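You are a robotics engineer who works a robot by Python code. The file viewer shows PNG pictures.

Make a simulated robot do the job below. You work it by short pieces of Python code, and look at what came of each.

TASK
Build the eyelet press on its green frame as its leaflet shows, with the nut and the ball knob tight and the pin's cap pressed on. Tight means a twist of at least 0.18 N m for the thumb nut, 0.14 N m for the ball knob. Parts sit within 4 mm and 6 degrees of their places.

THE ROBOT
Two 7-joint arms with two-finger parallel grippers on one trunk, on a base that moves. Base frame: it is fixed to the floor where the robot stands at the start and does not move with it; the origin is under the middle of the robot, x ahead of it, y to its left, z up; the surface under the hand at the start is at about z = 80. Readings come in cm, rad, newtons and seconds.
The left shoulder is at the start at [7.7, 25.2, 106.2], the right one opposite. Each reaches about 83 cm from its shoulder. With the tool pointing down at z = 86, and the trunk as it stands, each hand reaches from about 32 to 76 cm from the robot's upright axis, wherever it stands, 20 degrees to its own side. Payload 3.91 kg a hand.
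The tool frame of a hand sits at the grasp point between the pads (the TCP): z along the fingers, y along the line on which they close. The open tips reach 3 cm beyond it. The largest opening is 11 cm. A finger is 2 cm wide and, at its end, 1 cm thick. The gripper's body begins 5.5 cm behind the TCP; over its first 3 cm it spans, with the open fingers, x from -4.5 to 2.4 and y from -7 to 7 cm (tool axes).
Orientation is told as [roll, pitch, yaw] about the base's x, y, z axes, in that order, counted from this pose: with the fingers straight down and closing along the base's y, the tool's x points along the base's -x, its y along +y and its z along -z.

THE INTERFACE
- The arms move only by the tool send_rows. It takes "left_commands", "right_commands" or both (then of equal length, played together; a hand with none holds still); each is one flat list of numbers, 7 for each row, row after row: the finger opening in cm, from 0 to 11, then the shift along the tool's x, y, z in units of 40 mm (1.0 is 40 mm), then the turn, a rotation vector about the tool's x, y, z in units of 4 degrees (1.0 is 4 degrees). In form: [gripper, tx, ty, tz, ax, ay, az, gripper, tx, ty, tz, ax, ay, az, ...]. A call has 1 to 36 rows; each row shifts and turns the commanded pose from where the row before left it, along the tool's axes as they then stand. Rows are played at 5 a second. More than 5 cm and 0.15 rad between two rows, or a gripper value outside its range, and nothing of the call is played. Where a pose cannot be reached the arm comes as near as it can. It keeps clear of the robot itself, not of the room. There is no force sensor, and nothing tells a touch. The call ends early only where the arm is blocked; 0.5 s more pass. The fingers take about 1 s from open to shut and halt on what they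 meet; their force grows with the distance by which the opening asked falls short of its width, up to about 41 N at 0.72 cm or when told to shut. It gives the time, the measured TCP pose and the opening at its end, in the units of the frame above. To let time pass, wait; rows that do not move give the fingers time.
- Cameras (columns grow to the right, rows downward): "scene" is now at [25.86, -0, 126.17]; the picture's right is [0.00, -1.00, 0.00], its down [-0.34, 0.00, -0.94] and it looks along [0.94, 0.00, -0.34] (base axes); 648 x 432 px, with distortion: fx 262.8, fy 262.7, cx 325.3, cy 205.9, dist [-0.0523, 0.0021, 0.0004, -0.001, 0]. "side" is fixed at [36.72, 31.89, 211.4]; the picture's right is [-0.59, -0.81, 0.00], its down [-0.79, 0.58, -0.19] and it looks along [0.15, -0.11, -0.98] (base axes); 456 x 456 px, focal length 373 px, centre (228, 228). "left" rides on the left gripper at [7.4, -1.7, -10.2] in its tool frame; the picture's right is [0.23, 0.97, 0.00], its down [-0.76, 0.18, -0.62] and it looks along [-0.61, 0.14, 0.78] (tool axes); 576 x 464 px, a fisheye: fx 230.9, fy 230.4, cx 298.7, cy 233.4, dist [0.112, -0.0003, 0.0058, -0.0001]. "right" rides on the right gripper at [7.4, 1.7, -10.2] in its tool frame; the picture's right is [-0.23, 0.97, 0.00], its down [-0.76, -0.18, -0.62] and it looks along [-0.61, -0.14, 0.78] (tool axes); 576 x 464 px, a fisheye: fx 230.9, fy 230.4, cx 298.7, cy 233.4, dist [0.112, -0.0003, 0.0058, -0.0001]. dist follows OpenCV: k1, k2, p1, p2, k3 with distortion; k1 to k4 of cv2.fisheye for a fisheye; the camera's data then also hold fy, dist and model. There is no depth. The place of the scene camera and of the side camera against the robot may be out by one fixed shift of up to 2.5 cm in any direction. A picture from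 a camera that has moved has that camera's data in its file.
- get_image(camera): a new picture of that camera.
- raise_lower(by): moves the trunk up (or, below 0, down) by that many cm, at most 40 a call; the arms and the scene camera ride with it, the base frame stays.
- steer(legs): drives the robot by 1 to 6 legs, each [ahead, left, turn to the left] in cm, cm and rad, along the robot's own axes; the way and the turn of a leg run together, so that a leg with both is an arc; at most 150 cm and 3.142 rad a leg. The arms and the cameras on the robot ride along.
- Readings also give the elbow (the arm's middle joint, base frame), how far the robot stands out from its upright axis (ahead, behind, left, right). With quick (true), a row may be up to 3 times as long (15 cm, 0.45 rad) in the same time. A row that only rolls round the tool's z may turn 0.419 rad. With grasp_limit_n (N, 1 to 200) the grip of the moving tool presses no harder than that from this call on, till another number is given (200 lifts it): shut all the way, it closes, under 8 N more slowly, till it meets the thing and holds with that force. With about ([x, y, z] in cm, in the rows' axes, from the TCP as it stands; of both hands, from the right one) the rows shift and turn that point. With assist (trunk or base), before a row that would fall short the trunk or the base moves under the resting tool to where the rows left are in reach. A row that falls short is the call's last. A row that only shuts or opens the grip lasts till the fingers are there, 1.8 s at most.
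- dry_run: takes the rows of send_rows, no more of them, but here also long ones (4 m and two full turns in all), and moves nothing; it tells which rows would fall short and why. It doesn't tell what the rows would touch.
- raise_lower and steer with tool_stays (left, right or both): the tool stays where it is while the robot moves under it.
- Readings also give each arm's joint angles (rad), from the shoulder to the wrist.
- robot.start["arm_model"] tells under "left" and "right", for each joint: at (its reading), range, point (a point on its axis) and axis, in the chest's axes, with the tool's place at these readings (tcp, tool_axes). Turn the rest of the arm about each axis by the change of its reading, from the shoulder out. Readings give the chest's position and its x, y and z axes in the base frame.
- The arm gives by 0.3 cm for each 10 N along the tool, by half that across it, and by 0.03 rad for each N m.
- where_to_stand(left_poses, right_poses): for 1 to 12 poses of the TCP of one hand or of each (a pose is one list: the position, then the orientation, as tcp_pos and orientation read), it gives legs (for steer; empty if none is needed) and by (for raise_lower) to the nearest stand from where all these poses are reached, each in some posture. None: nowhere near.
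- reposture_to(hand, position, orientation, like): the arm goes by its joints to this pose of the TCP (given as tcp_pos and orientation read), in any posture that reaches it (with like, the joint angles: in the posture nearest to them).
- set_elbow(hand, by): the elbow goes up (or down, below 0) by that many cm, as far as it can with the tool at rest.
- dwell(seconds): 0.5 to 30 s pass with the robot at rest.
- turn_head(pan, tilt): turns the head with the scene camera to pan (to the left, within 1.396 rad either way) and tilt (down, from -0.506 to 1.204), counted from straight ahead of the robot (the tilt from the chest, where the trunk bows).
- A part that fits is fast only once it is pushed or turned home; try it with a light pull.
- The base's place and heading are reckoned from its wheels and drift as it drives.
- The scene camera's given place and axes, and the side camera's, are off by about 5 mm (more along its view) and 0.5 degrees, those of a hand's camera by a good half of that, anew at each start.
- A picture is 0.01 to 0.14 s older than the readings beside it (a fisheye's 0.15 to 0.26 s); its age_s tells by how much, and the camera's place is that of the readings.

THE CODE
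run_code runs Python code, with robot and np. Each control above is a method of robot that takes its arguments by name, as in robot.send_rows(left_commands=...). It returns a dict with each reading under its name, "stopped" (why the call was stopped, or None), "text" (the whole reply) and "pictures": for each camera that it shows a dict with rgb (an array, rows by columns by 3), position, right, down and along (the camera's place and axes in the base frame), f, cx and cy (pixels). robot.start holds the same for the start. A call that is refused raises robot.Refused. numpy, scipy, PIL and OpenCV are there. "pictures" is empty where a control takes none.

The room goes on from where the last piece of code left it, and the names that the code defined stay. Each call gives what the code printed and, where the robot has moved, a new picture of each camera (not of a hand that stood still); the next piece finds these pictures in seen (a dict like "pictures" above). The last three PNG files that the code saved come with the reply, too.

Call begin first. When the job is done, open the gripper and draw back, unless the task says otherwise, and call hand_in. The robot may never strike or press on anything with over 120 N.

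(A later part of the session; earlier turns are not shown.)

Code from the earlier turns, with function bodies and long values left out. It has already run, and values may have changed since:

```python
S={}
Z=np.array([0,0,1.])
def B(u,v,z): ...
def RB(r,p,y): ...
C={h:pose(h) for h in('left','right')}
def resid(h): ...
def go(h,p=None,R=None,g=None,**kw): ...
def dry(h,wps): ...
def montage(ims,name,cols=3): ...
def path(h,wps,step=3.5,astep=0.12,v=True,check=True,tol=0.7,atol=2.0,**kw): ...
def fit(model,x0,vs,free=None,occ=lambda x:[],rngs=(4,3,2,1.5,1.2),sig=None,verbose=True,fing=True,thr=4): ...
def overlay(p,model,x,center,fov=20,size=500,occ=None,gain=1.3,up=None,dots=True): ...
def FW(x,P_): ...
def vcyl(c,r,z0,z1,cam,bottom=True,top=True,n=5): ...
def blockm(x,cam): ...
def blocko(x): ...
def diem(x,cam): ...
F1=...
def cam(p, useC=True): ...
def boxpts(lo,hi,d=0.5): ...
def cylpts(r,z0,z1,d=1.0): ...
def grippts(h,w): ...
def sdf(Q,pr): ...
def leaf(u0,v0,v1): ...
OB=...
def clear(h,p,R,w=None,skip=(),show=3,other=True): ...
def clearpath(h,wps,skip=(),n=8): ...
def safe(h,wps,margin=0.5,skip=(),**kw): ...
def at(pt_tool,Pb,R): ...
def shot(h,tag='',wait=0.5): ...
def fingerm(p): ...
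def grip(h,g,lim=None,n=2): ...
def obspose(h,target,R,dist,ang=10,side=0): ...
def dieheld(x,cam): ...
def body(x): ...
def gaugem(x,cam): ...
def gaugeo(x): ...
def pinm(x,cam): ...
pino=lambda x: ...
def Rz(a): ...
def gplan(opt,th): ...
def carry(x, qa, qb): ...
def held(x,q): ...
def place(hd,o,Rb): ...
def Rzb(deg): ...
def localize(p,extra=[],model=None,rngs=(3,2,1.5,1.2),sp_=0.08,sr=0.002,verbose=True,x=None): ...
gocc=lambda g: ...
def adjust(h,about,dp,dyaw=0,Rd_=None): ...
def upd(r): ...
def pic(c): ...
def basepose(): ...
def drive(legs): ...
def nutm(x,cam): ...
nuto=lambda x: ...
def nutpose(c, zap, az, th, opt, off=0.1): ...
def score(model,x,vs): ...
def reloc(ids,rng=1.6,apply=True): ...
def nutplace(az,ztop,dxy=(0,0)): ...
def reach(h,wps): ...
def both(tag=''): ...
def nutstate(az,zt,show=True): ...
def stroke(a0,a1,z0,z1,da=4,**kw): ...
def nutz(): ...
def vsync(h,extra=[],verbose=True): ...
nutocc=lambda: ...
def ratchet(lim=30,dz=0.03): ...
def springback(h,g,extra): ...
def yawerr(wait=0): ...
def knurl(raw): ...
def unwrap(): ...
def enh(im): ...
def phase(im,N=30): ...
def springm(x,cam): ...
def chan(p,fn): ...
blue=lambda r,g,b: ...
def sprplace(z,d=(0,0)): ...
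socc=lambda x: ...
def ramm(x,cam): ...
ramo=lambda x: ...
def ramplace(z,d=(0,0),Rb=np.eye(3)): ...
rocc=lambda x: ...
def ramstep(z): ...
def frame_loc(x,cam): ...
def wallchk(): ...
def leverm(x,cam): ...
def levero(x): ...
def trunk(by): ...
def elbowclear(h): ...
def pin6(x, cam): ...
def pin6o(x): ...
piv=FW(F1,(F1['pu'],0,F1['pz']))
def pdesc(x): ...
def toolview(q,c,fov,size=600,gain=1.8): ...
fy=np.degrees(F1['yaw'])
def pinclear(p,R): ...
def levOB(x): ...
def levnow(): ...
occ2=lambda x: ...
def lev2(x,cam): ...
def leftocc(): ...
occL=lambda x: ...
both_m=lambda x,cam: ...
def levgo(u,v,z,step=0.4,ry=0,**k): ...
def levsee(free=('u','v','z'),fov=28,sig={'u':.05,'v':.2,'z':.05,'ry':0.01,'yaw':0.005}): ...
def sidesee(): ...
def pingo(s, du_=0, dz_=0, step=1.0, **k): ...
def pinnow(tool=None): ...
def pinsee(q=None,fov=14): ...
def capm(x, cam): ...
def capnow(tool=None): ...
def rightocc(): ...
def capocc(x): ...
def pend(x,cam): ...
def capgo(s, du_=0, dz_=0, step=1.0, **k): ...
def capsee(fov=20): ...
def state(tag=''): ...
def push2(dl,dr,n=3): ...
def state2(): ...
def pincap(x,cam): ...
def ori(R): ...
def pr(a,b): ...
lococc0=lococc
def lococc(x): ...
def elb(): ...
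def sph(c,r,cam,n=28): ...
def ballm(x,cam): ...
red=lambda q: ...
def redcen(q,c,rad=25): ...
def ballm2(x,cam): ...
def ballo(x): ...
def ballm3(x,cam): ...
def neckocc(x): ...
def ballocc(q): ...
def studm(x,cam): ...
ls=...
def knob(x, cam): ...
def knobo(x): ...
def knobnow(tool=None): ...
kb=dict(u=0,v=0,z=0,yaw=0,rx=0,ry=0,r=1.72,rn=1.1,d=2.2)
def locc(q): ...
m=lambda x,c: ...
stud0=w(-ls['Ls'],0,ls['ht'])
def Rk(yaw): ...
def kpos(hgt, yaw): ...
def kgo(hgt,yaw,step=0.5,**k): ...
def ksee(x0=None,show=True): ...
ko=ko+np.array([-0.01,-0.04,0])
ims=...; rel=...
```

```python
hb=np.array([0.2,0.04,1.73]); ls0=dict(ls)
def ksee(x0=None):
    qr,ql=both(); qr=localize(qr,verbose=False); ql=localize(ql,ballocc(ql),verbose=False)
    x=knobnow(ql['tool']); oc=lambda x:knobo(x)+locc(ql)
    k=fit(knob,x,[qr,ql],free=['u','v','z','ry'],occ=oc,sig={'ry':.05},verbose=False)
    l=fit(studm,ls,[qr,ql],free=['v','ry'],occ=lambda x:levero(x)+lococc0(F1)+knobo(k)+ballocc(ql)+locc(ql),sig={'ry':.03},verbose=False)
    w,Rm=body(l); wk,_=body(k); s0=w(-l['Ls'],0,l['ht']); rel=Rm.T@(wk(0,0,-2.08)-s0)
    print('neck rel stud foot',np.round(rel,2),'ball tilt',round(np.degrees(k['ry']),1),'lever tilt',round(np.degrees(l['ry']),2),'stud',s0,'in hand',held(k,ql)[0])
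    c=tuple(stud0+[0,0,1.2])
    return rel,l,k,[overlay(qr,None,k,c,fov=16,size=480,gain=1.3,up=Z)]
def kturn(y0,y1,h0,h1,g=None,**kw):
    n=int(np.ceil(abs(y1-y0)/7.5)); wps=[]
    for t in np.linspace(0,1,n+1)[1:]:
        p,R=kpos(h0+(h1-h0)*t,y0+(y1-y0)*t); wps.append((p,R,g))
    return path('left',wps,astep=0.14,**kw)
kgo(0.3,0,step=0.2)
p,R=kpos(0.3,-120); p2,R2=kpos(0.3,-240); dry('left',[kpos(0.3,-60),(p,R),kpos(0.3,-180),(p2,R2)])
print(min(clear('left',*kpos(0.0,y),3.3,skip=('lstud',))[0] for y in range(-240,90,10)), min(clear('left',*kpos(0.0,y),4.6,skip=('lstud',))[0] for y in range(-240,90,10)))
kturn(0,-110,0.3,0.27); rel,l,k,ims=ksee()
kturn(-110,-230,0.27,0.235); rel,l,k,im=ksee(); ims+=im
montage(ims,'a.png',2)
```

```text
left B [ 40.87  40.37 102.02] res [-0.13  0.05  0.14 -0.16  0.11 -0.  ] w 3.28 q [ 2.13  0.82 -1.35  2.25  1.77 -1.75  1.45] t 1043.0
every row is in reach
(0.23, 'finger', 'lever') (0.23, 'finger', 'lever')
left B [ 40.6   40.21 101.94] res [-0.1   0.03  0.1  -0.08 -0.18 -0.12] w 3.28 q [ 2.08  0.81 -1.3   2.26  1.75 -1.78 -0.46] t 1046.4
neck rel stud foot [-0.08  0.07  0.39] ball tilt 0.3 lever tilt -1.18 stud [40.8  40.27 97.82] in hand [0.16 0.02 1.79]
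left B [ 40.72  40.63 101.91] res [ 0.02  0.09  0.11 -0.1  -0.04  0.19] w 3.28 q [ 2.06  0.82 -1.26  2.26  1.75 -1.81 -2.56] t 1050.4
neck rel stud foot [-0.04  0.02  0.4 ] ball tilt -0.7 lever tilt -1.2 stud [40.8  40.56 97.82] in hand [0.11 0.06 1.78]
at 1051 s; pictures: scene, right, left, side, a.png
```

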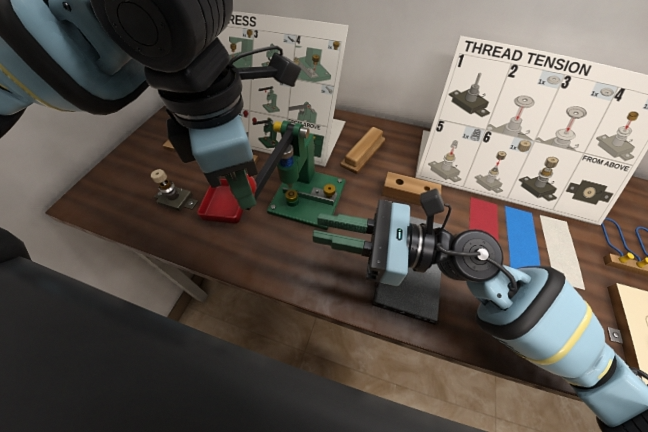

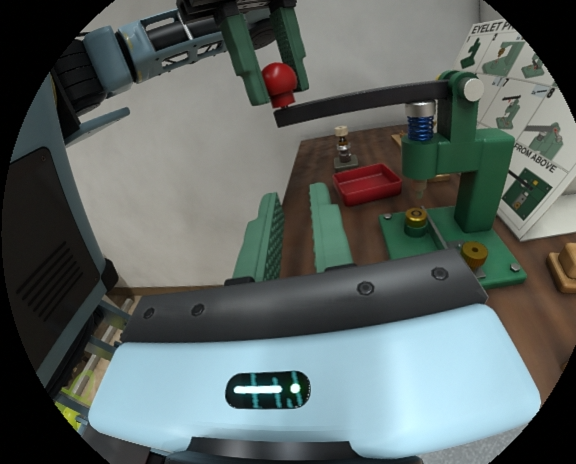

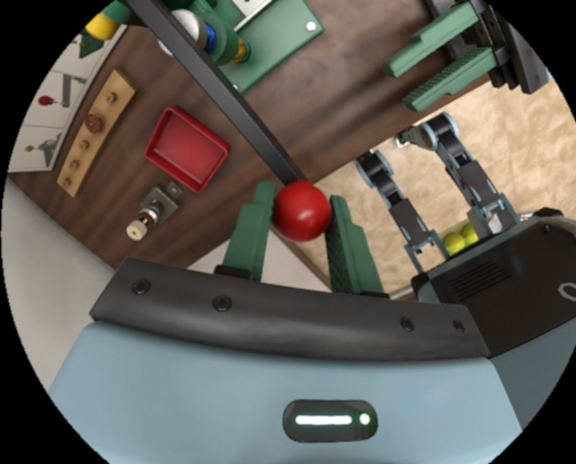

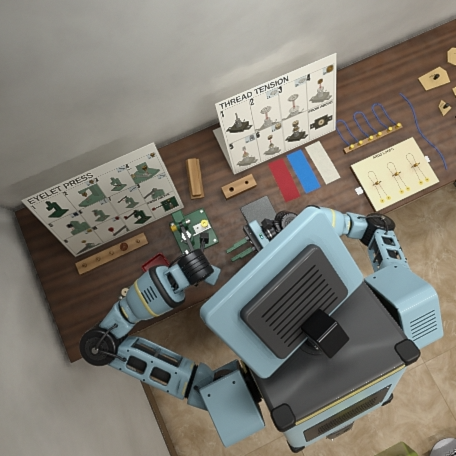

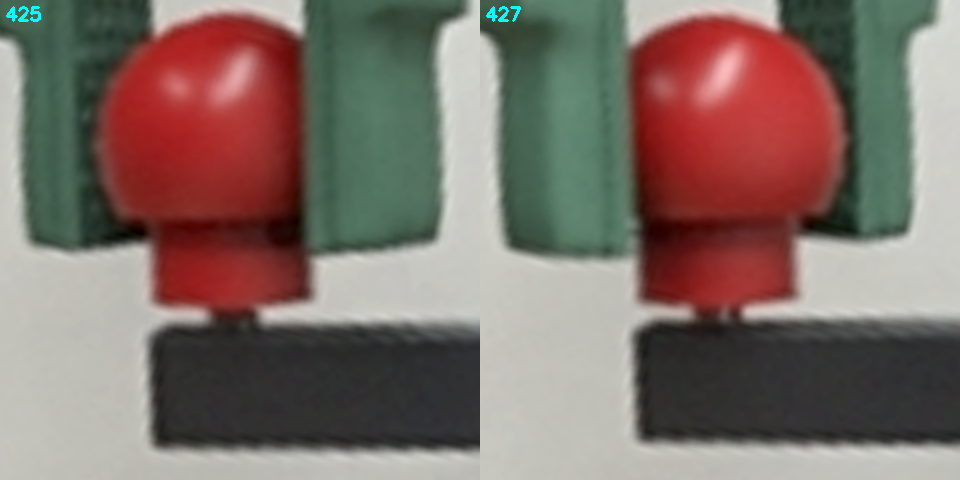

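```python
gap=0.41; ycur=-230; total=230
def regrip(gap):
    global hb,ycur,ko
    grip('left',4.7)
    hb=np.array([0.0,0.0,1.75]); kgo(gap,ycur,step=0.3,v=False)
    kturn(ycur,75,gap,gap,v=False); ycur=75
    rel,l,k,im=ksee(); return rel,l,k,im
def stroke(gap,pre=0.15,parts=(75,-30,-135,-238),stop=0.7):
    global ycur,total
    grip('left',0,200); ims=[]
    for a,b in zip(parts[:-1],parts[1:]):
        h0=gap-pre+(a-parts[0])/3600; h1=gap-pre+(b-parts[0])/3600
        kturn(a,b,h0,h1,atol=4); total+=a-b; ycur=b
        if resid('left')[5]>stop: print('LAG'); break
    return ksee()
rel,l,k,ims=regrip(gap); print(resid('left'))
montage(ims,'a.png',1)
```

```text
left grip 4.68 res [-0.08 -0.04  0.1  -0.06 -0.08  0.19]
neck rel stud foot [-0.03 -0.03  0.38] ball tilt -1.4 lever tilt -1.08 stud [40.8  40.51 97.85] in hand [-0.01 -0.02  1.93]
[-0.13  0.09  0.16 -0.11 -0.08 -0.06]
at 1062 s; pictures: scene, right, left, side, a.png
```

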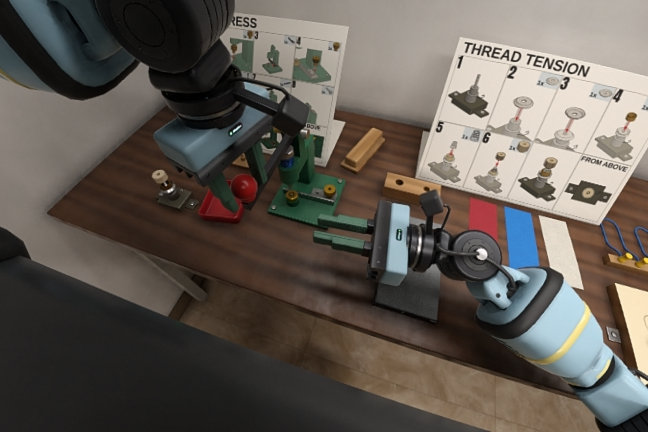

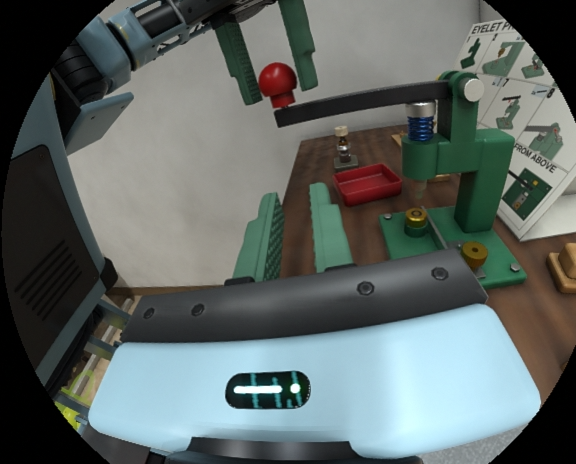

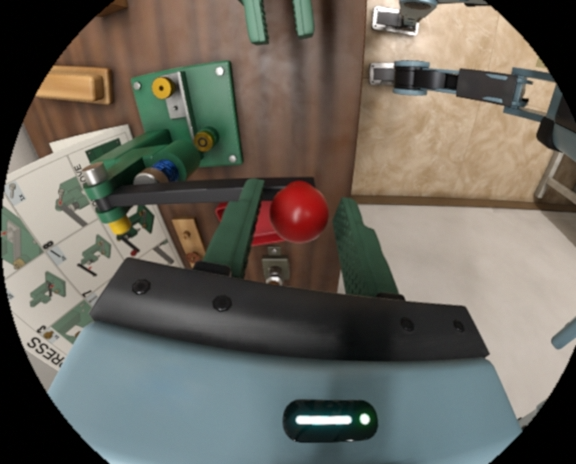

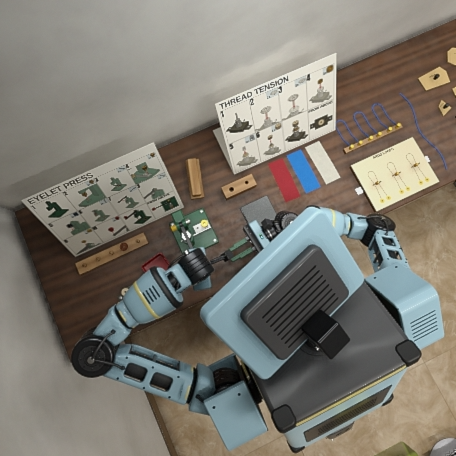

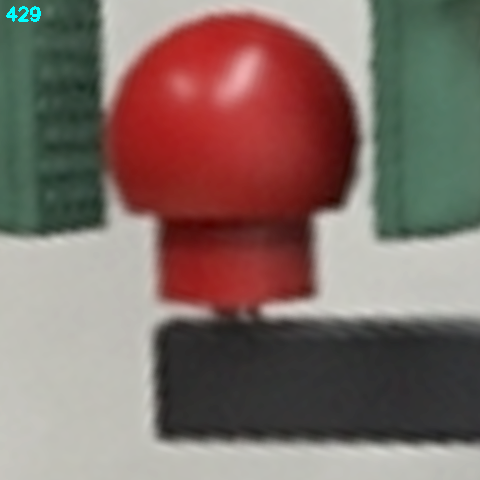

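```python
ko[2]-=0.15; gap=0.39; kgo(gap,75,step=0.3,v=False); ims=[]
rel,l,k,im=stroke(gap,pre=0.08); ims+=im; gap=rel[2]; print('total',total)
rel,l,k,im=regrip(gap); ims+=im; gap=rel[2]
rel,l,k,im=stroke(gap,pre=0.08); ims+=im; gap=rel[2]; print('total',total)
montage(ims,'a.png',3)
```

```text
left grip 3.27 res [-0.1   0.18  0.14 -0.22 -0.05 -0.06]
left B [ 40.75  40.47 101.92] res [-0.06  0.11  0.2  -0.21  0.19 -0.19] w 3.27 q [ 2.23  0.84 -1.45  2.25  1.79 -1.68  0.91] t 1066.1
left B [ 40.69  40.48 101.91] res [-0.11  0.12  0.22 -0.23 -0.04  0.12] w 3.27 q [ 2.15  0.83 -1.37  2.26  1.77 -1.73 -0.91] t 1069.2
left B [ 40.69  40.43 101.91] res [-0.11  0.07  0.25  0.05 -0.    0.05] w 3.27 q [ 2.05  0.81 -1.26  2.25  1.74 -1.81 -2.69] t 1072.4
neck rel stud foot [-0.05  0.01  0.28] ball tilt -0.6 lever tilt -1.16 stud [40.8  40.51 97.83] in hand [-0.1   0.03  1.79]
total 543
left grip 4.67 res [-0.08 -0.04  0.09 -0.03 -0.19 -0.41]
neck rel stud foot [-0.03 -0.07  0.28] ball tilt -1.7 lever tilt -1.16 stud [40.8  40.5  97.83] in hand [0.08 0.02 1.89]
left grip 3.3 res [-0.1   0.05  0.28  0.03  0.   -0.11]
left B [ 40.97  40.48 101.81] res [ 0.16  0.11  0.2  -0.07 -0.15 -0.19] w 3.3 q [ 2.22  0.84 -1.46  2.26  1.78 -1.68  0.91] t 1087.9
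left B [ 40.97  40.51 101.82] res [ 0.17  0.15  0.24 -0.15  0.04 -0.45] w 3.3 q [ 2.14  0.83 -1.36  2.26  1.77 -1.74 -0.92] t 1091.1
left B [ 40.98  40.5  101.77] res [ 0.17  0.14  0.22 -0.27 -0.14  0.05] w 3.3 q [ 2.07  0.81 -1.26  2.26  1.75 -1.8  -2.69] t 1094.3
neck rel stud foot [-0.05 -0.01  0.17] ball tilt 0.0 lever tilt -1.25 stud [40.8  40.45 97.8 ] in hand [-0.   0.   1.9]
total 856
at 1095 s; pictures: scene, right, left, side, a.png
```

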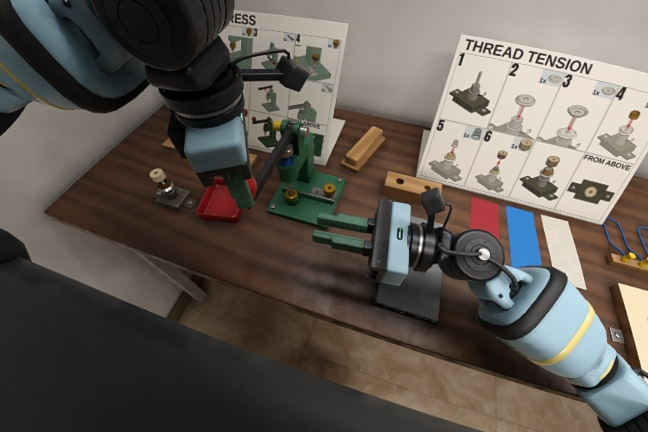

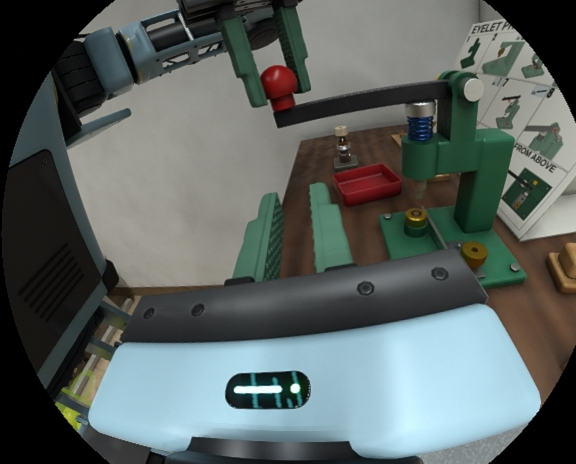

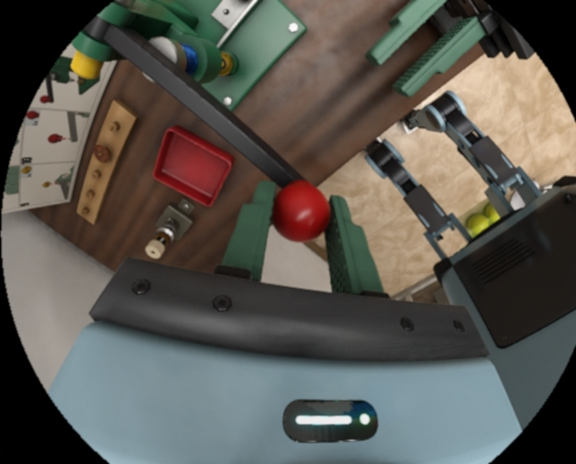

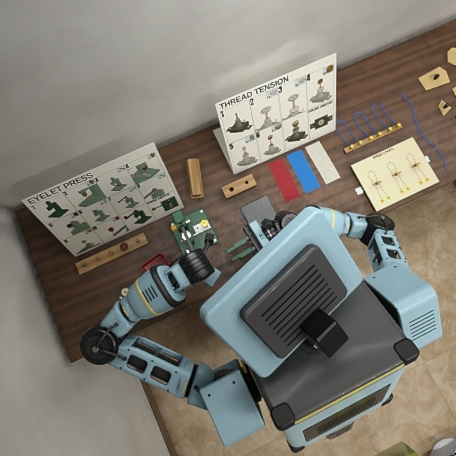

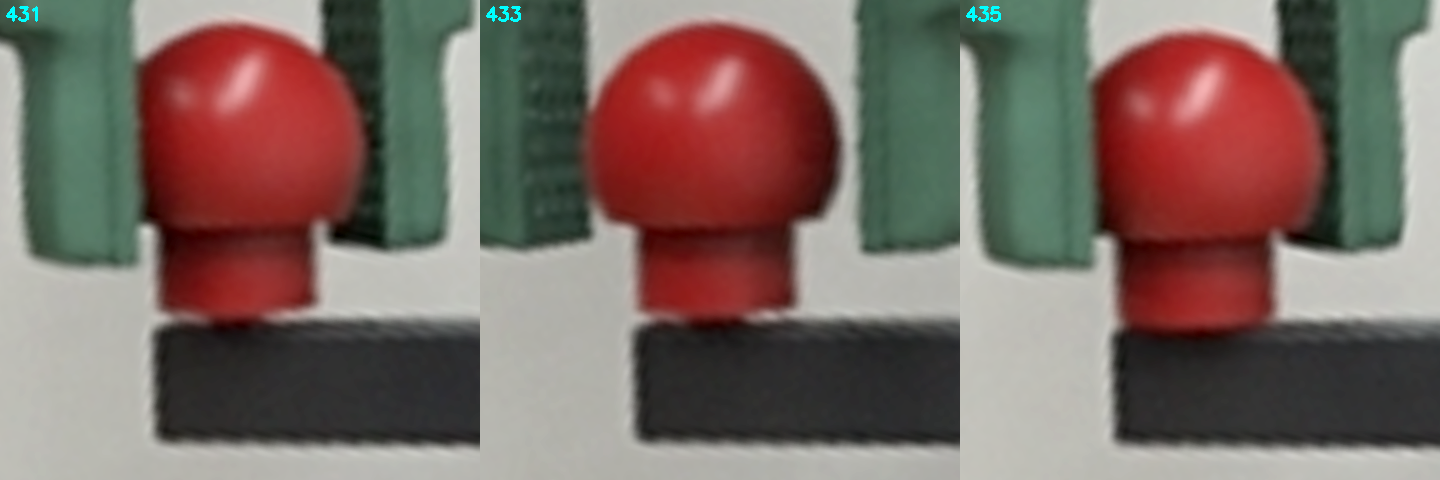

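```python
def stroke(gap,pre=0.08,parts=(75,-30,-135,-238),stop=0.7):
    global ycur,total
    grip('left',0,200); ims=[]
    for a,b in zip(parts[:-1],parts[1:]):
        h0=max(gap+(a-parts[0])/2880,0)-pre; h1=max(gap+(b-parts[0])/2880,0)-pre
        kturn(a,b,h0,h1,atol=4,v=False); total+=a-b; ycur=b; e=resid('left'); print(b,total,e,S['left_grip_width'])
        if e[5]>stop: print('LAG'); break
    return ksee()
ims=[]
rel,l,k,im=regrip(gap); ims+=im; gap=rel[2]
rel,l,k,im=stroke(gap,parts=list(np.linspace(75,-238,8))); ims+=im; gap=rel[2]; print('total',total)
montage(ims,'a.png',2)
```

```text
left grip 4.68 res [-0.14  0.03  0.32 -0.18  0.26 -0.36]
neck rel stud foot [-0.02 -0.08  0.15] ball tilt -1.4 lever tilt -1.17 stud [40.8  40.45 97.82] in hand [ 0.08 -0.08  1.94]
left grip 3.26 res [-0.22  0.    0.15 -0.08 -0.2  -0.06]
30.285714285714285 900.7142857142857 [-0.21  0.05  0.22 -0.3  -0.26 -0.1 ] 3.26
-14.42857142857143 945.4285714285713 [-0.22 -0.05  0.24  0.11 -0.19 -0.34] 3.26
-59.14285714285714 990.142857142857 [-0.11  0.05  0.27 -0.27 -0.18 -0.38] 3.26
-103.85714285714286 1034.8571428571427 [-0.1   0.02  0.3  -0.11  0.04 -0.08] 3.26
-148.57142857142858 1079.5714285714284 [-0.09  0.06  0.28 -0.11  0.24  0.12] 3.26
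-193.28571428571428 1124.2857142857142 [-0.2   0.22  0.36 -0.12  0.22  0.88] 3.28
LAG
neck rel stud foot [ 0.06 -0.02  0.03] ball tilt -3.3 lever tilt -0.88 stud [40.8  40.29 97.91] in hand [0.07 0.05 1.89]
total 1124.2857142857142
at 1116 s; pictures: scene, right, left, side, a.png
```

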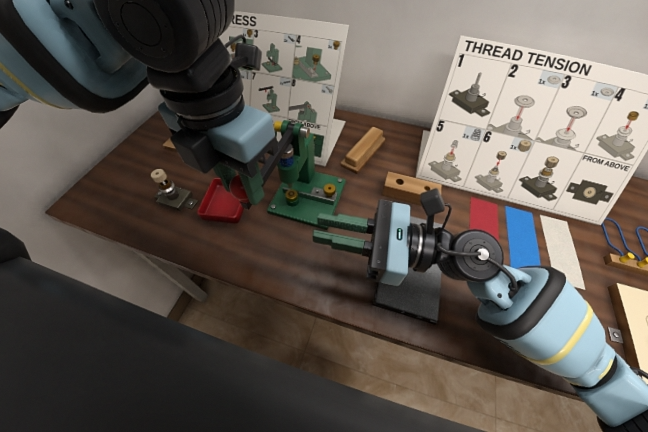

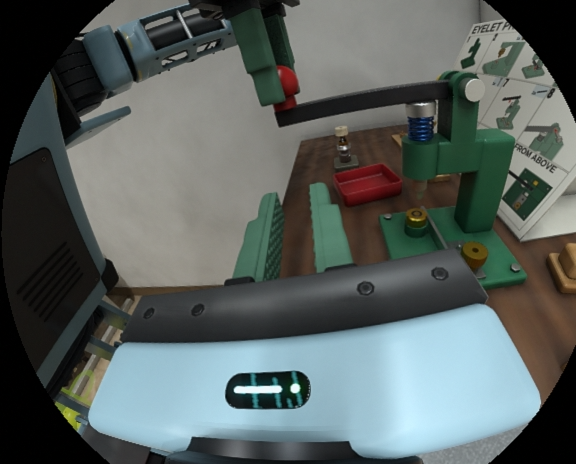

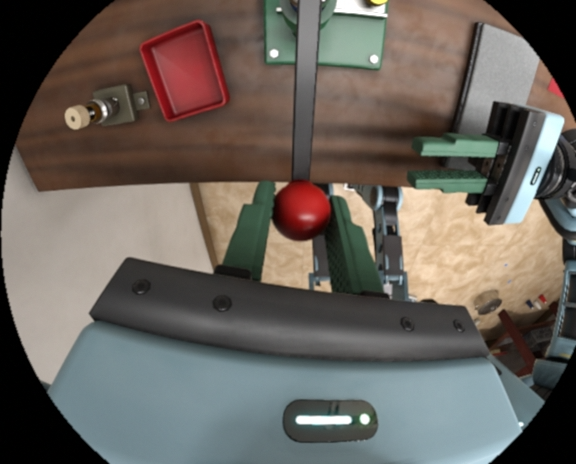

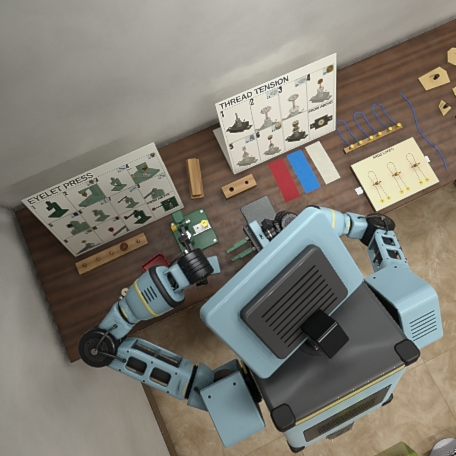

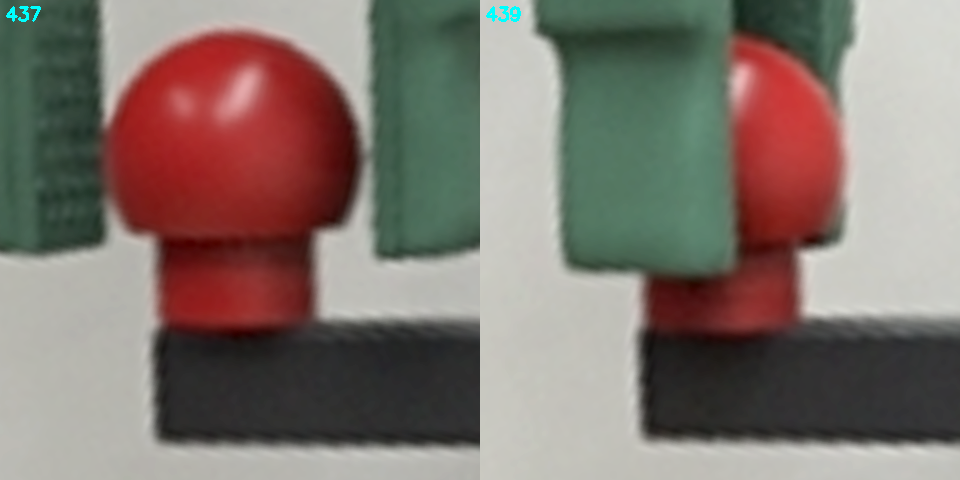

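```python
y0=ycur
for d in(8,8,8):
    kturn(ycur,ycur-d,-0.06,-0.06,atol=4,v=False); ycur-=d; upd(robot.dwell(seconds=0.5)); print(ycur,resid('left'),S['left_grip_width'],S['left_joint angles'][-1])
rel,l,k,ims=ksee()
grip('left',4.7); print(resid('left'))
rel,l,k,im=ksee(); ims+=im
montage(ims,'a.png',2)
```

```text
-201.28571428571428 [-0.21  0.25  0.39  0.16  0.39  1.09] 3.3 -2.042
-209.28571428571428 [-0.24  0.23  0.38  0.32  0.16  0.85] 3.28 -2.18
-217.28571428571428 [-0.24  0.18  0.4   0.03 -0.05  0.54] 3.25 -2.327
neck rel stud foot [-0.03  0.13  0.09] ball tilt -2.4 lever tilt -1.03 stud [40.8  40.49 97.86] in hand [0.02 0.03 1.93]
left grip 4.65 res [-0.14  0.03  0.48 -0.03  0.06 -0.38]
[-0.14  0.03  0.48 -0.03  0.06 -0.38]
neck rel stud foot [-0.02  0.02  0.07] ball tilt 0.2 lever tilt -1.17 stud [40.8  40.59 97.83] in hand [-0.01 -0.17  1.8 ]
at 1122 s; pictures: scene, right, left, side, a.png
```

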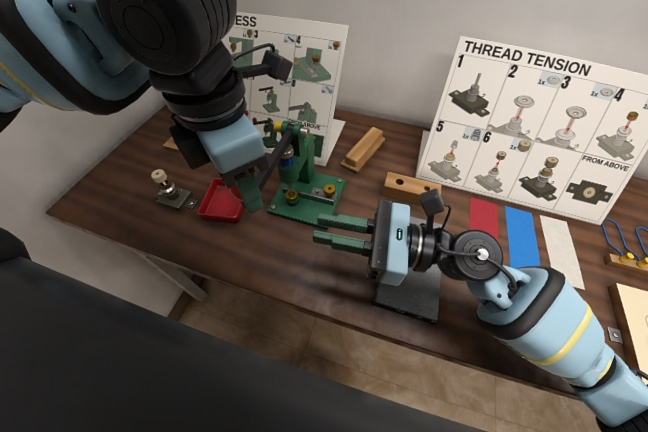

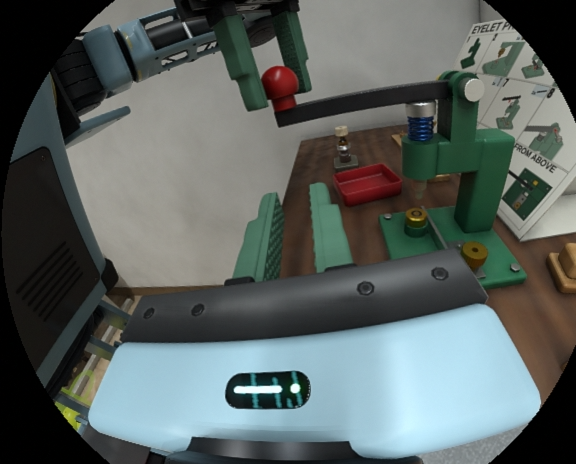

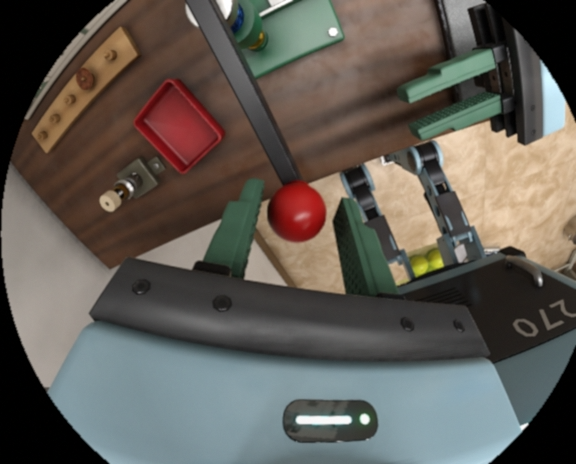

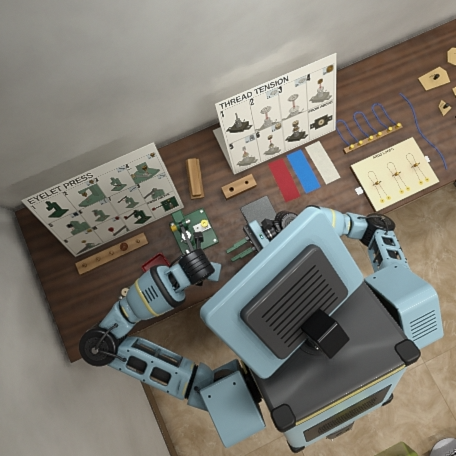

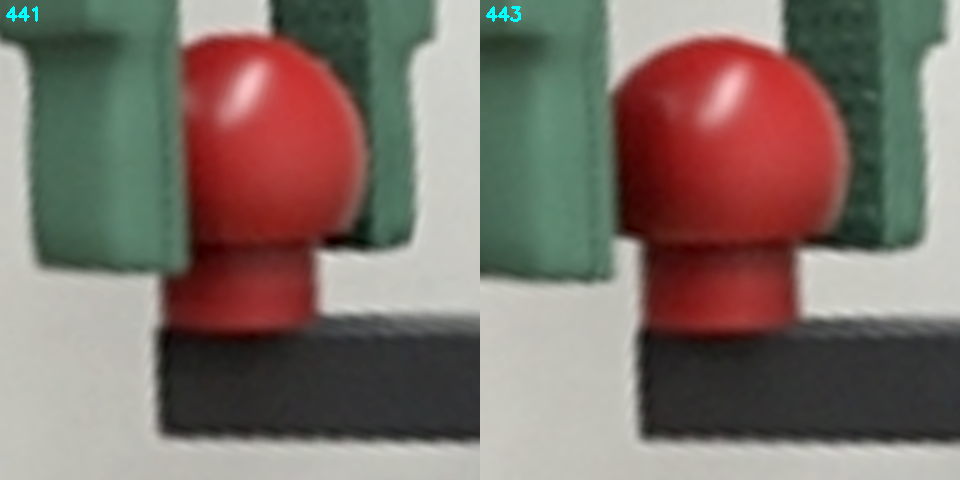

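```python
kturn(ycur,-60,0,0,v=False); ycur=-60
q=vsync('left',ballocc(shot('left',wait=0))); ko=np.zeros(3); hb=np.array([0,0,1.85])
kgo(0.05,ycur,step=0.2); rel,l,k,ims=ksee()
grip('left',0,200); base=resid('left')[5]
for d in(5,5,10,10,10):
    kturn(ycur,ycur-d,0.03,0.03,atol=4,v=False); ycur-=d; upd(robot.dwell(seconds=0.5)); print(ycur,resid('left'),S['left_grip_width'])
grip('left',4.7); print('free',resid('left'))
rel,l,k,im=ksee(); ims+=im
montage(ims,'a.png',2)
```

```text
vsync left [-0.17  0.12  0.52] [ 0.04 -0.08 -0.15] loc-meas [-0.03  0.11  0.05]
left B [ 40.77  40.5  101.55] res [ 0.06  0.02 -0.23  0.06  0.02 -0.21] w 4.65 q [ 2.22  0.84 -1.45  2.25  1.78 -1.69  0.38] t 1127.8
neck rel stud foot [-0.04  0.17  0.06] ball tilt -0.4 lever tilt -1.06 stud [40.8  40.5  97.85] in hand [0.19 0.03 1.73]
left grip 3.3 res [ 0.08  0.01 -0.22  0.12 -0.08 -0.21]
-65 [ 0.13  0.08 -0.19  0.08  0.15  1.24] 3.26
-70 [ 0.12  0.23 -0.09  0.03  0.04  1.25] 3.27
-80 [ 0.15  0.02 -0.24  0.05  0.04  1.34] 3.26
-90 [ 0.11 -0.01 -0.23 -0.16 -0.18  1.65] 3.26
-100 [ 0.01 -0.14 -0.23 -0.23 -0.1   0.99] 3.27
left grip 4.71 res [-0.07 -0.12 -0.02 -0.25  0.08  0.02]
free [-0.07 -0.12 -0.02 -0.25  0.08  0.02]
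neck rel stud foot [ 0.09 -0.06  0.04] ball tilt -2.6 lever tilt -0.92 stud [40.8  40.73 97.9 ] in hand [0.22 0.05 1.74]
at 1137 s; pictures: scene, left, side, a.png
```

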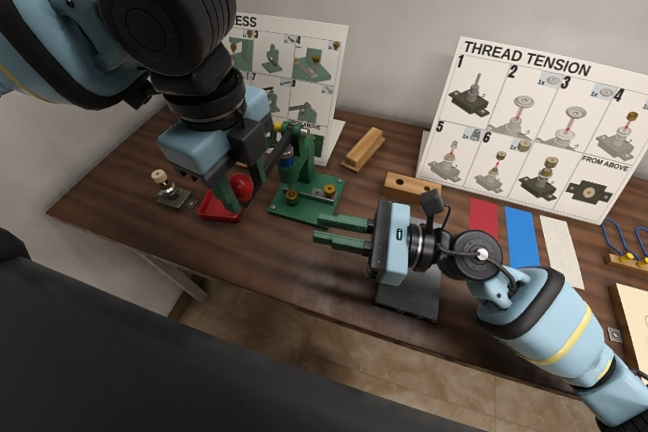

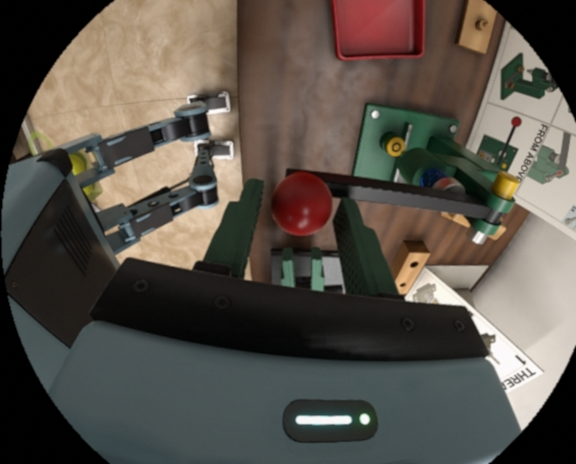

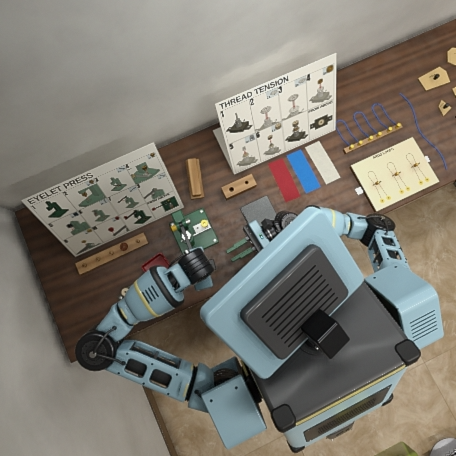

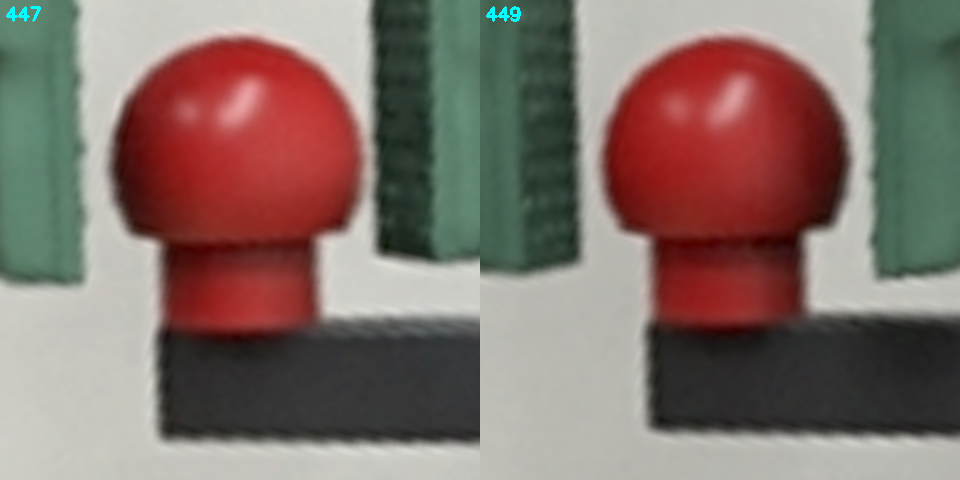

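```python
kturn(ycur,0,0.05,0.05,v=False); ycur=0
kgo(6,0,step=1.5)
p,R=C['left']; go('left',p+B(4,0,0),R)
def levmeas():
    qr,ql=both(); ko_=[('cyl',tuple(stud0),tuple(stud0+[0,0,3.8]),1.9)]
    qr=localize(qr,ko_,verbose=False); ql=localize(ql,ko_,verbose=False)
    k=fit(knob,dict(kb,u=40.75,v=40.55,z=99.95),[qr,ql],free=['u','v','z'],occ=lambda x:knobo(x),rngs=(6,4,3,2,1.5))
    l=fit(studm,ls,[qr,ql],free=['v','yaw','ry'],occ=lambda x:levero(x)+lococc0(F1)+ko_,sig={'ry':.03,'yaw':.03,'v':.05},rngs=(5,4,3,2,1.5))
    w,Rm=body(l); print('stud foot',w(-l['Ls'],0,l['ht']),'yaw-fy',np.degrees(l['yaw'])-fy,'tilt',np.degrees(l['ry']),'nominal V',piv[1]-15.94*np.sin(F1['yaw']))
    m=lambda x,c:knob(k,c)+studm(l,c)+frame_loc(F1,c)
    return l,k,[overlay(qr,m,k,(48,40.4,97),fov=55,size=800,gain=1.3,up=Z,occ=lambda x:lococc(F1)),overlay(ql,m,k,(48,40.4,97),fov=70,size=800,gain=1.5,occ=lambda x:lococc(F1))]
l,k,ims=levmeas(); montage(ims,'a.png',2)
```

```text
left B [ 40.62  40.21 107.56] res [ 0.03 -0.27 -0.17 -0.16  0.11 -0.17] w 4.71 q [ 2.38  0.81 -1.44  2.19  1.95 -1.73  1.41] t 1141.0
left B [ 44.61  40.57 107.63] res [ 0.02  0.09 -0.1  -0.16  0.16  0.  ] w 4.71 q [ 2.35  0.78 -1.45  2.05  1.89 -1.75  1.31] t 1141.8
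u=40.802(0.010) v=41.022(0.017) z=99.999(0.012) | n 99 med 0.35
v=40.337(0.026) yaw=-0.031(0.003) ry=-0.017(0.001) | n 160 med 0.33
stud foot [40.81 40.83 97.88] yaw-fy -1.2574781706721587 tilt -0.9876676442556078 nominal V 40.408101345892455
at 1142 s; pictures: scene, left, side, a.png
```

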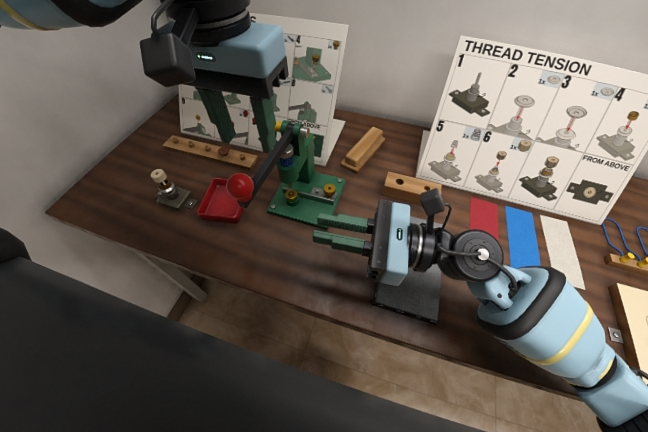

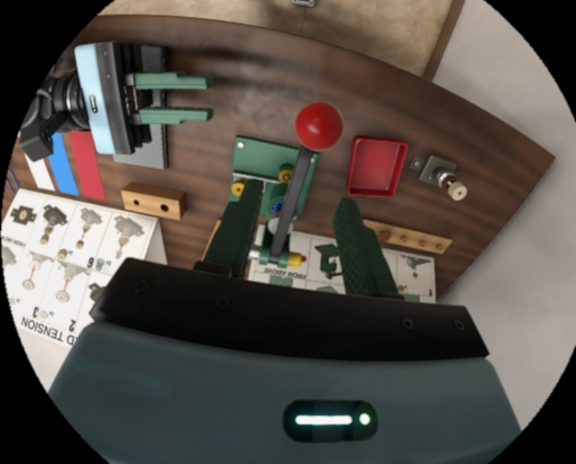

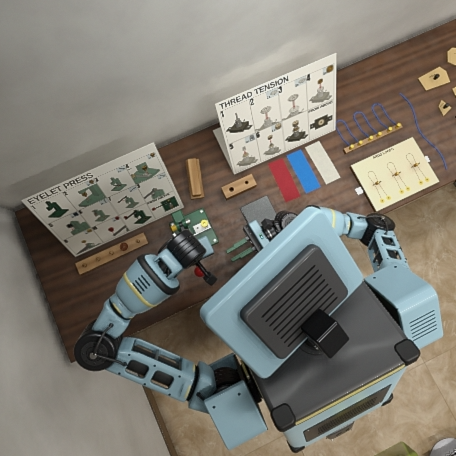

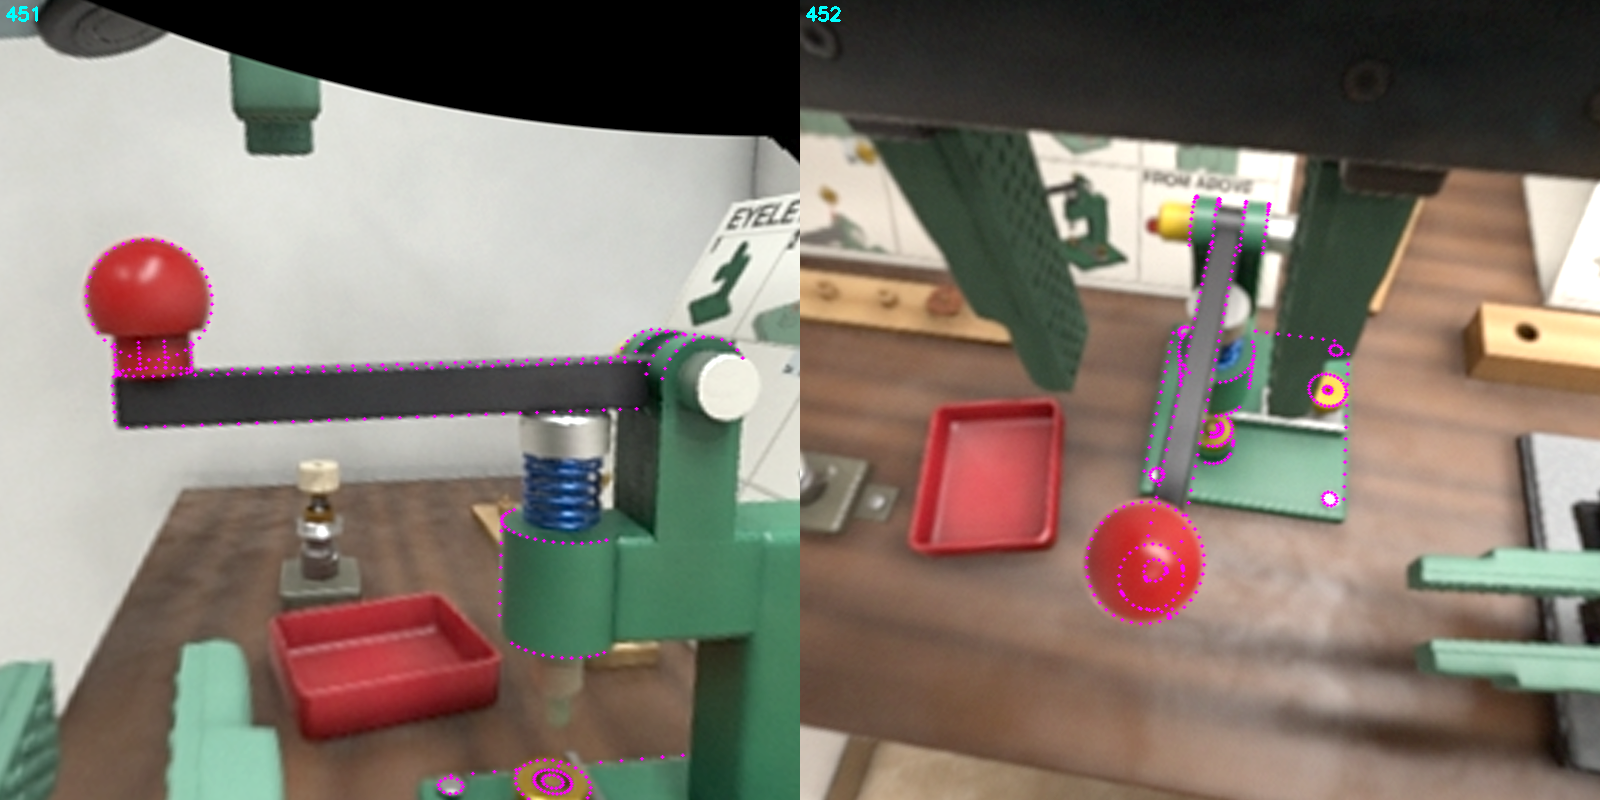

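```python
OB['ball']=('cyl',(40.8,40.7,97.8),(40.8,40.7,101.8),2.1)
Rl=RB(0,0,fy); vn=lambda u:piv[1]+(u-piv[0])*np.tan(F1['yaw'])
safe('left',[(B(46.5,vn(46.5),107),Rl,3.0),(B(46.5,vn(46.5),99.8),Rl,3.0)],margin=0.3,step=1.5)
q=vsync('left',[OB['ball']]); go('left',B(46.5,vn(46.5),99.8),Rl,step=0.2)
grip('left',1.9); grip('left',0,15)
l,k,ims=levmeas(); montage(ims,'a.png',2)
```

```text
clear [(3.08, 'finger', 'ball'), (0.86, 'finger', 'lever')]
left B [46.55 40.2  99.76] res [ 0.05 -0.16 -0.04 -0.   -0.   -0.07] w 2.98 q [ 2.19  0.78 -1.53  2.05  1.72 -1.64  1.26] t 1144.1
vsync left [ 0.1  -0.17 -0.02] [ 0.02  0.07 -0.05] loc-meas [ 0.1  -0.04 -0.05]
left B [46.52 40.5  99.8 ] res [ 0.02  0.14  0.   -0.   -0.06  0.05] w 2.98 q [ 2.19  0.78 -1.53  2.05  1.72 -1.64  1.26] t 1145.1
left grip 1.9 res [ 0.01  0.13  0.   -0.   -0.06 -0.07]
left grip 1.17 res [ 0.02  0.11  0.   -0.11  0.12 -0.24]
u=40.744(0.006) v=40.696(0.008) z=99.981(0.013) | n 91 med 0.27
v=40.401(0.045) yaw=-0.010(0.004) ry=-0.021(0.001) | n 99 med 0.18
stud foot [40.8  40.56 97.82] yaw-fy -0.054625956926868446 tilt -1.2029205625218848 nominal V 40.408101345892455
at 1148 s; pictures: scene, right, left, side, a.png
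```

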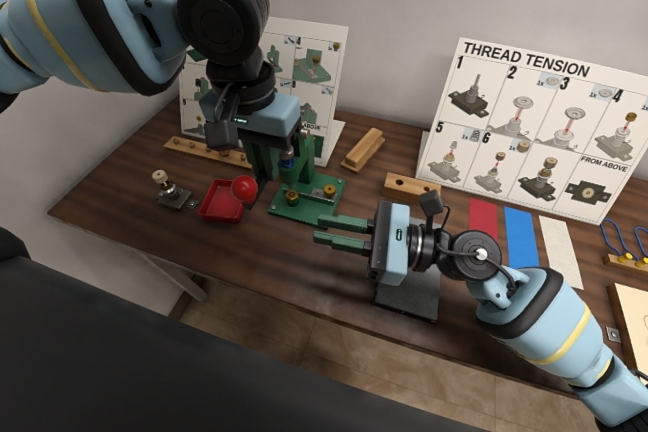

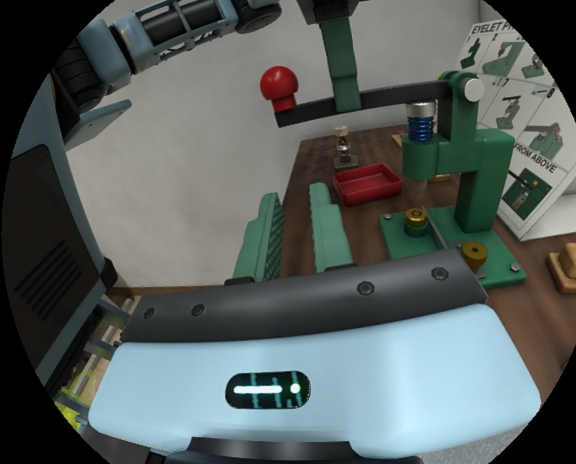

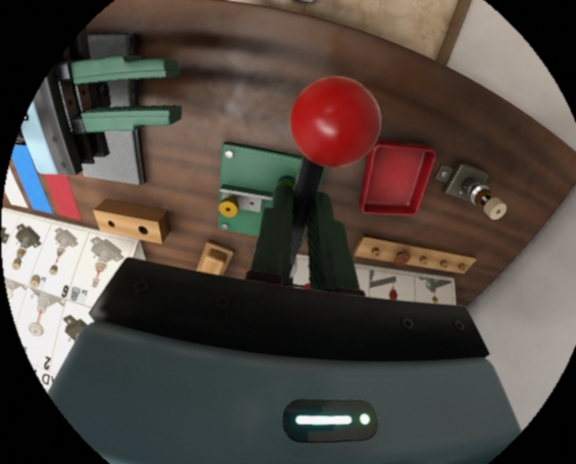

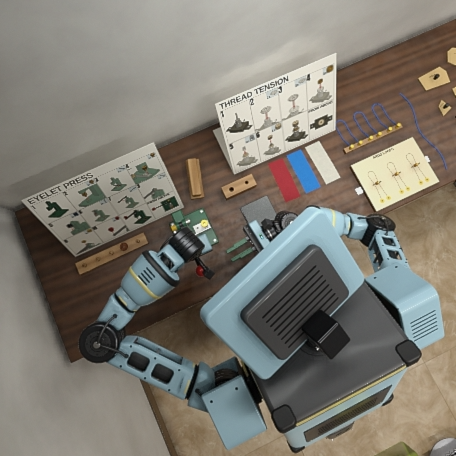

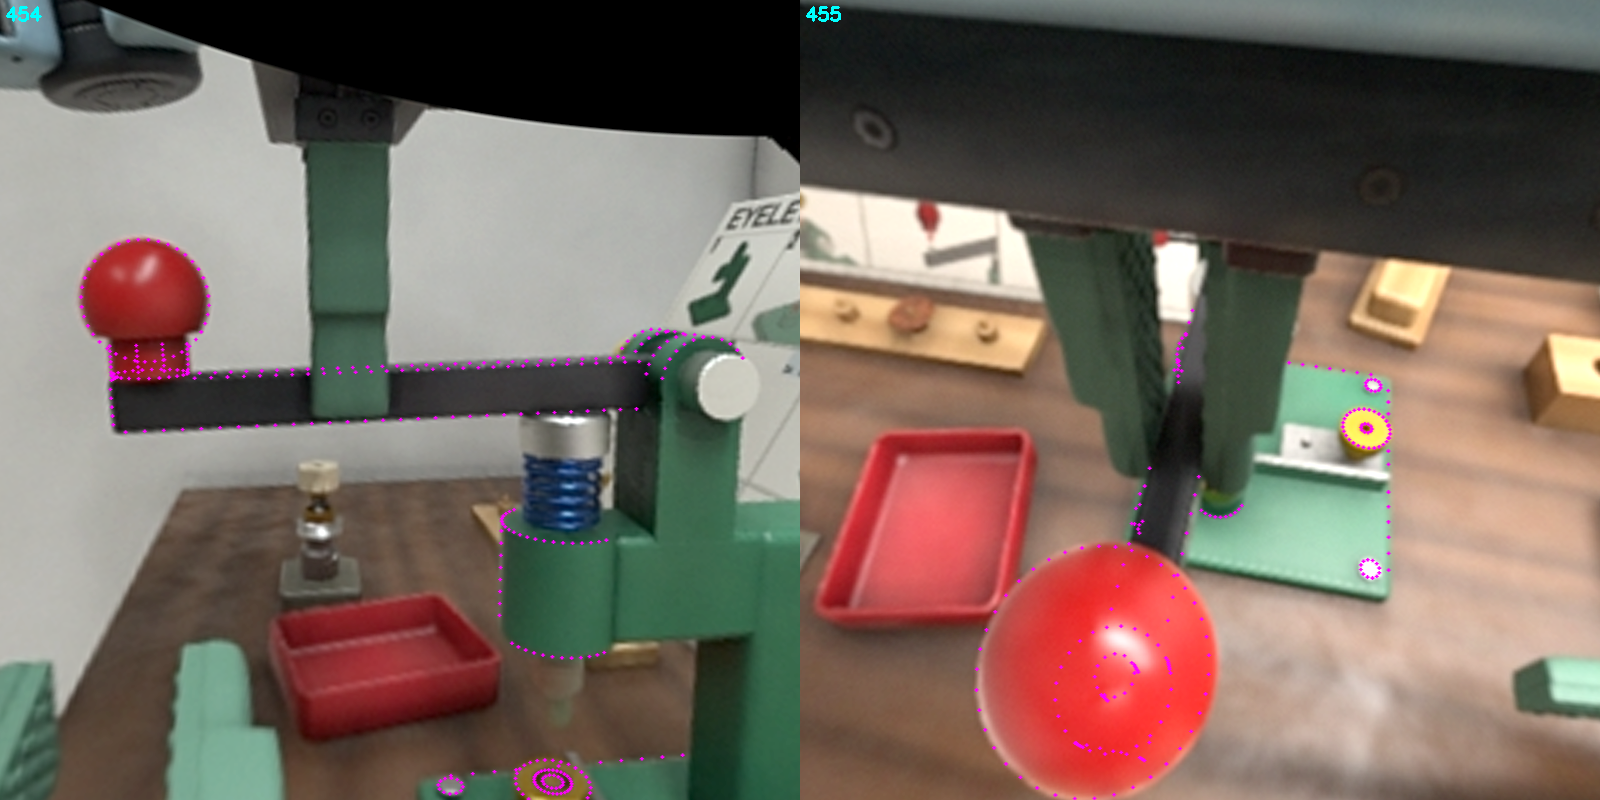

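```python
go('left',B(46.5,vn(46.5)-0.17,99.8),Rl,step=0.1)
l,k,ims=levmeas()
if abs(k['v']-40.41)>0.12:
    p,R=C['left']; go('left',p+B(0,(40.41-k['v'])*0.6,0),R,step=0.1); l,k,ims=levmeas()
grip('left',1.7); grip('left',3.2)
p,R=C['left']; go('left',p+B(0,0,8),R,step=1.5); go('left',p+B(-1.5,0,8),R,g=5)
l,k,ims=levmeas(); montage(ims,'a.png',2)
```

```text
left B [46.33 40.34 99.83] res [-0.17  0.16  0.03 -0.06 -0.06 -0.13] w 1.17 q [ 2.19  0.78 -1.53  2.05  1.72 -1.64  1.26] t 1148.2
u=40.721(0.007) v=40.493(0.007) z=99.945(0.011) | n 96 med 0.32
v=40.540(0.043) yaw=0.009(0.004) ry=-0.022(0.001) | n 97 med 0.22
stud foot [40.8  40.4  97.79] yaw-fy 1.0035549672928772 tilt -1.287079906169422 nominal V 40.408101345892455
left grip 1.65 res [-0.19  0.11  0.02 -0.06 -0.06 -0.13]
left grip 3.17 res [-0.19  0.12  0.02 -0.06 -0.06 -0.13]
left B [ 46.45  40.42 107.49] res [-0.05  0.23 -0.31 -0.06 -0.06 -0.13] w 3.17 q [ 2.31  0.75 -1.45  1.97  1.87 -1.76  1.25] t 1151.8
left B [ 45.05  40.4  107.42] res [ 0.05  0.21 -0.38 -0.06 -0.06 -0.13] w 4.95 q [ 2.32  0.77 -1.44  2.03  1.88 -1.76  1.29] t 1152.6
u=40.759(0.010) v=40.461(0.015) z=99.960(0.013) | n 100 med 0.42
v=40.394(0.023) yaw=0.007(0.003) ry=-0.019(0.001) | n 165 med 0.29
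stud foot [40.8  40.28 97.84] yaw-fy 0.9045375811670122 tilt -1.1108519749776644 nominal V 40.408101345892455
at 1153 s; pictures: scene, right, left, side, a.png
```

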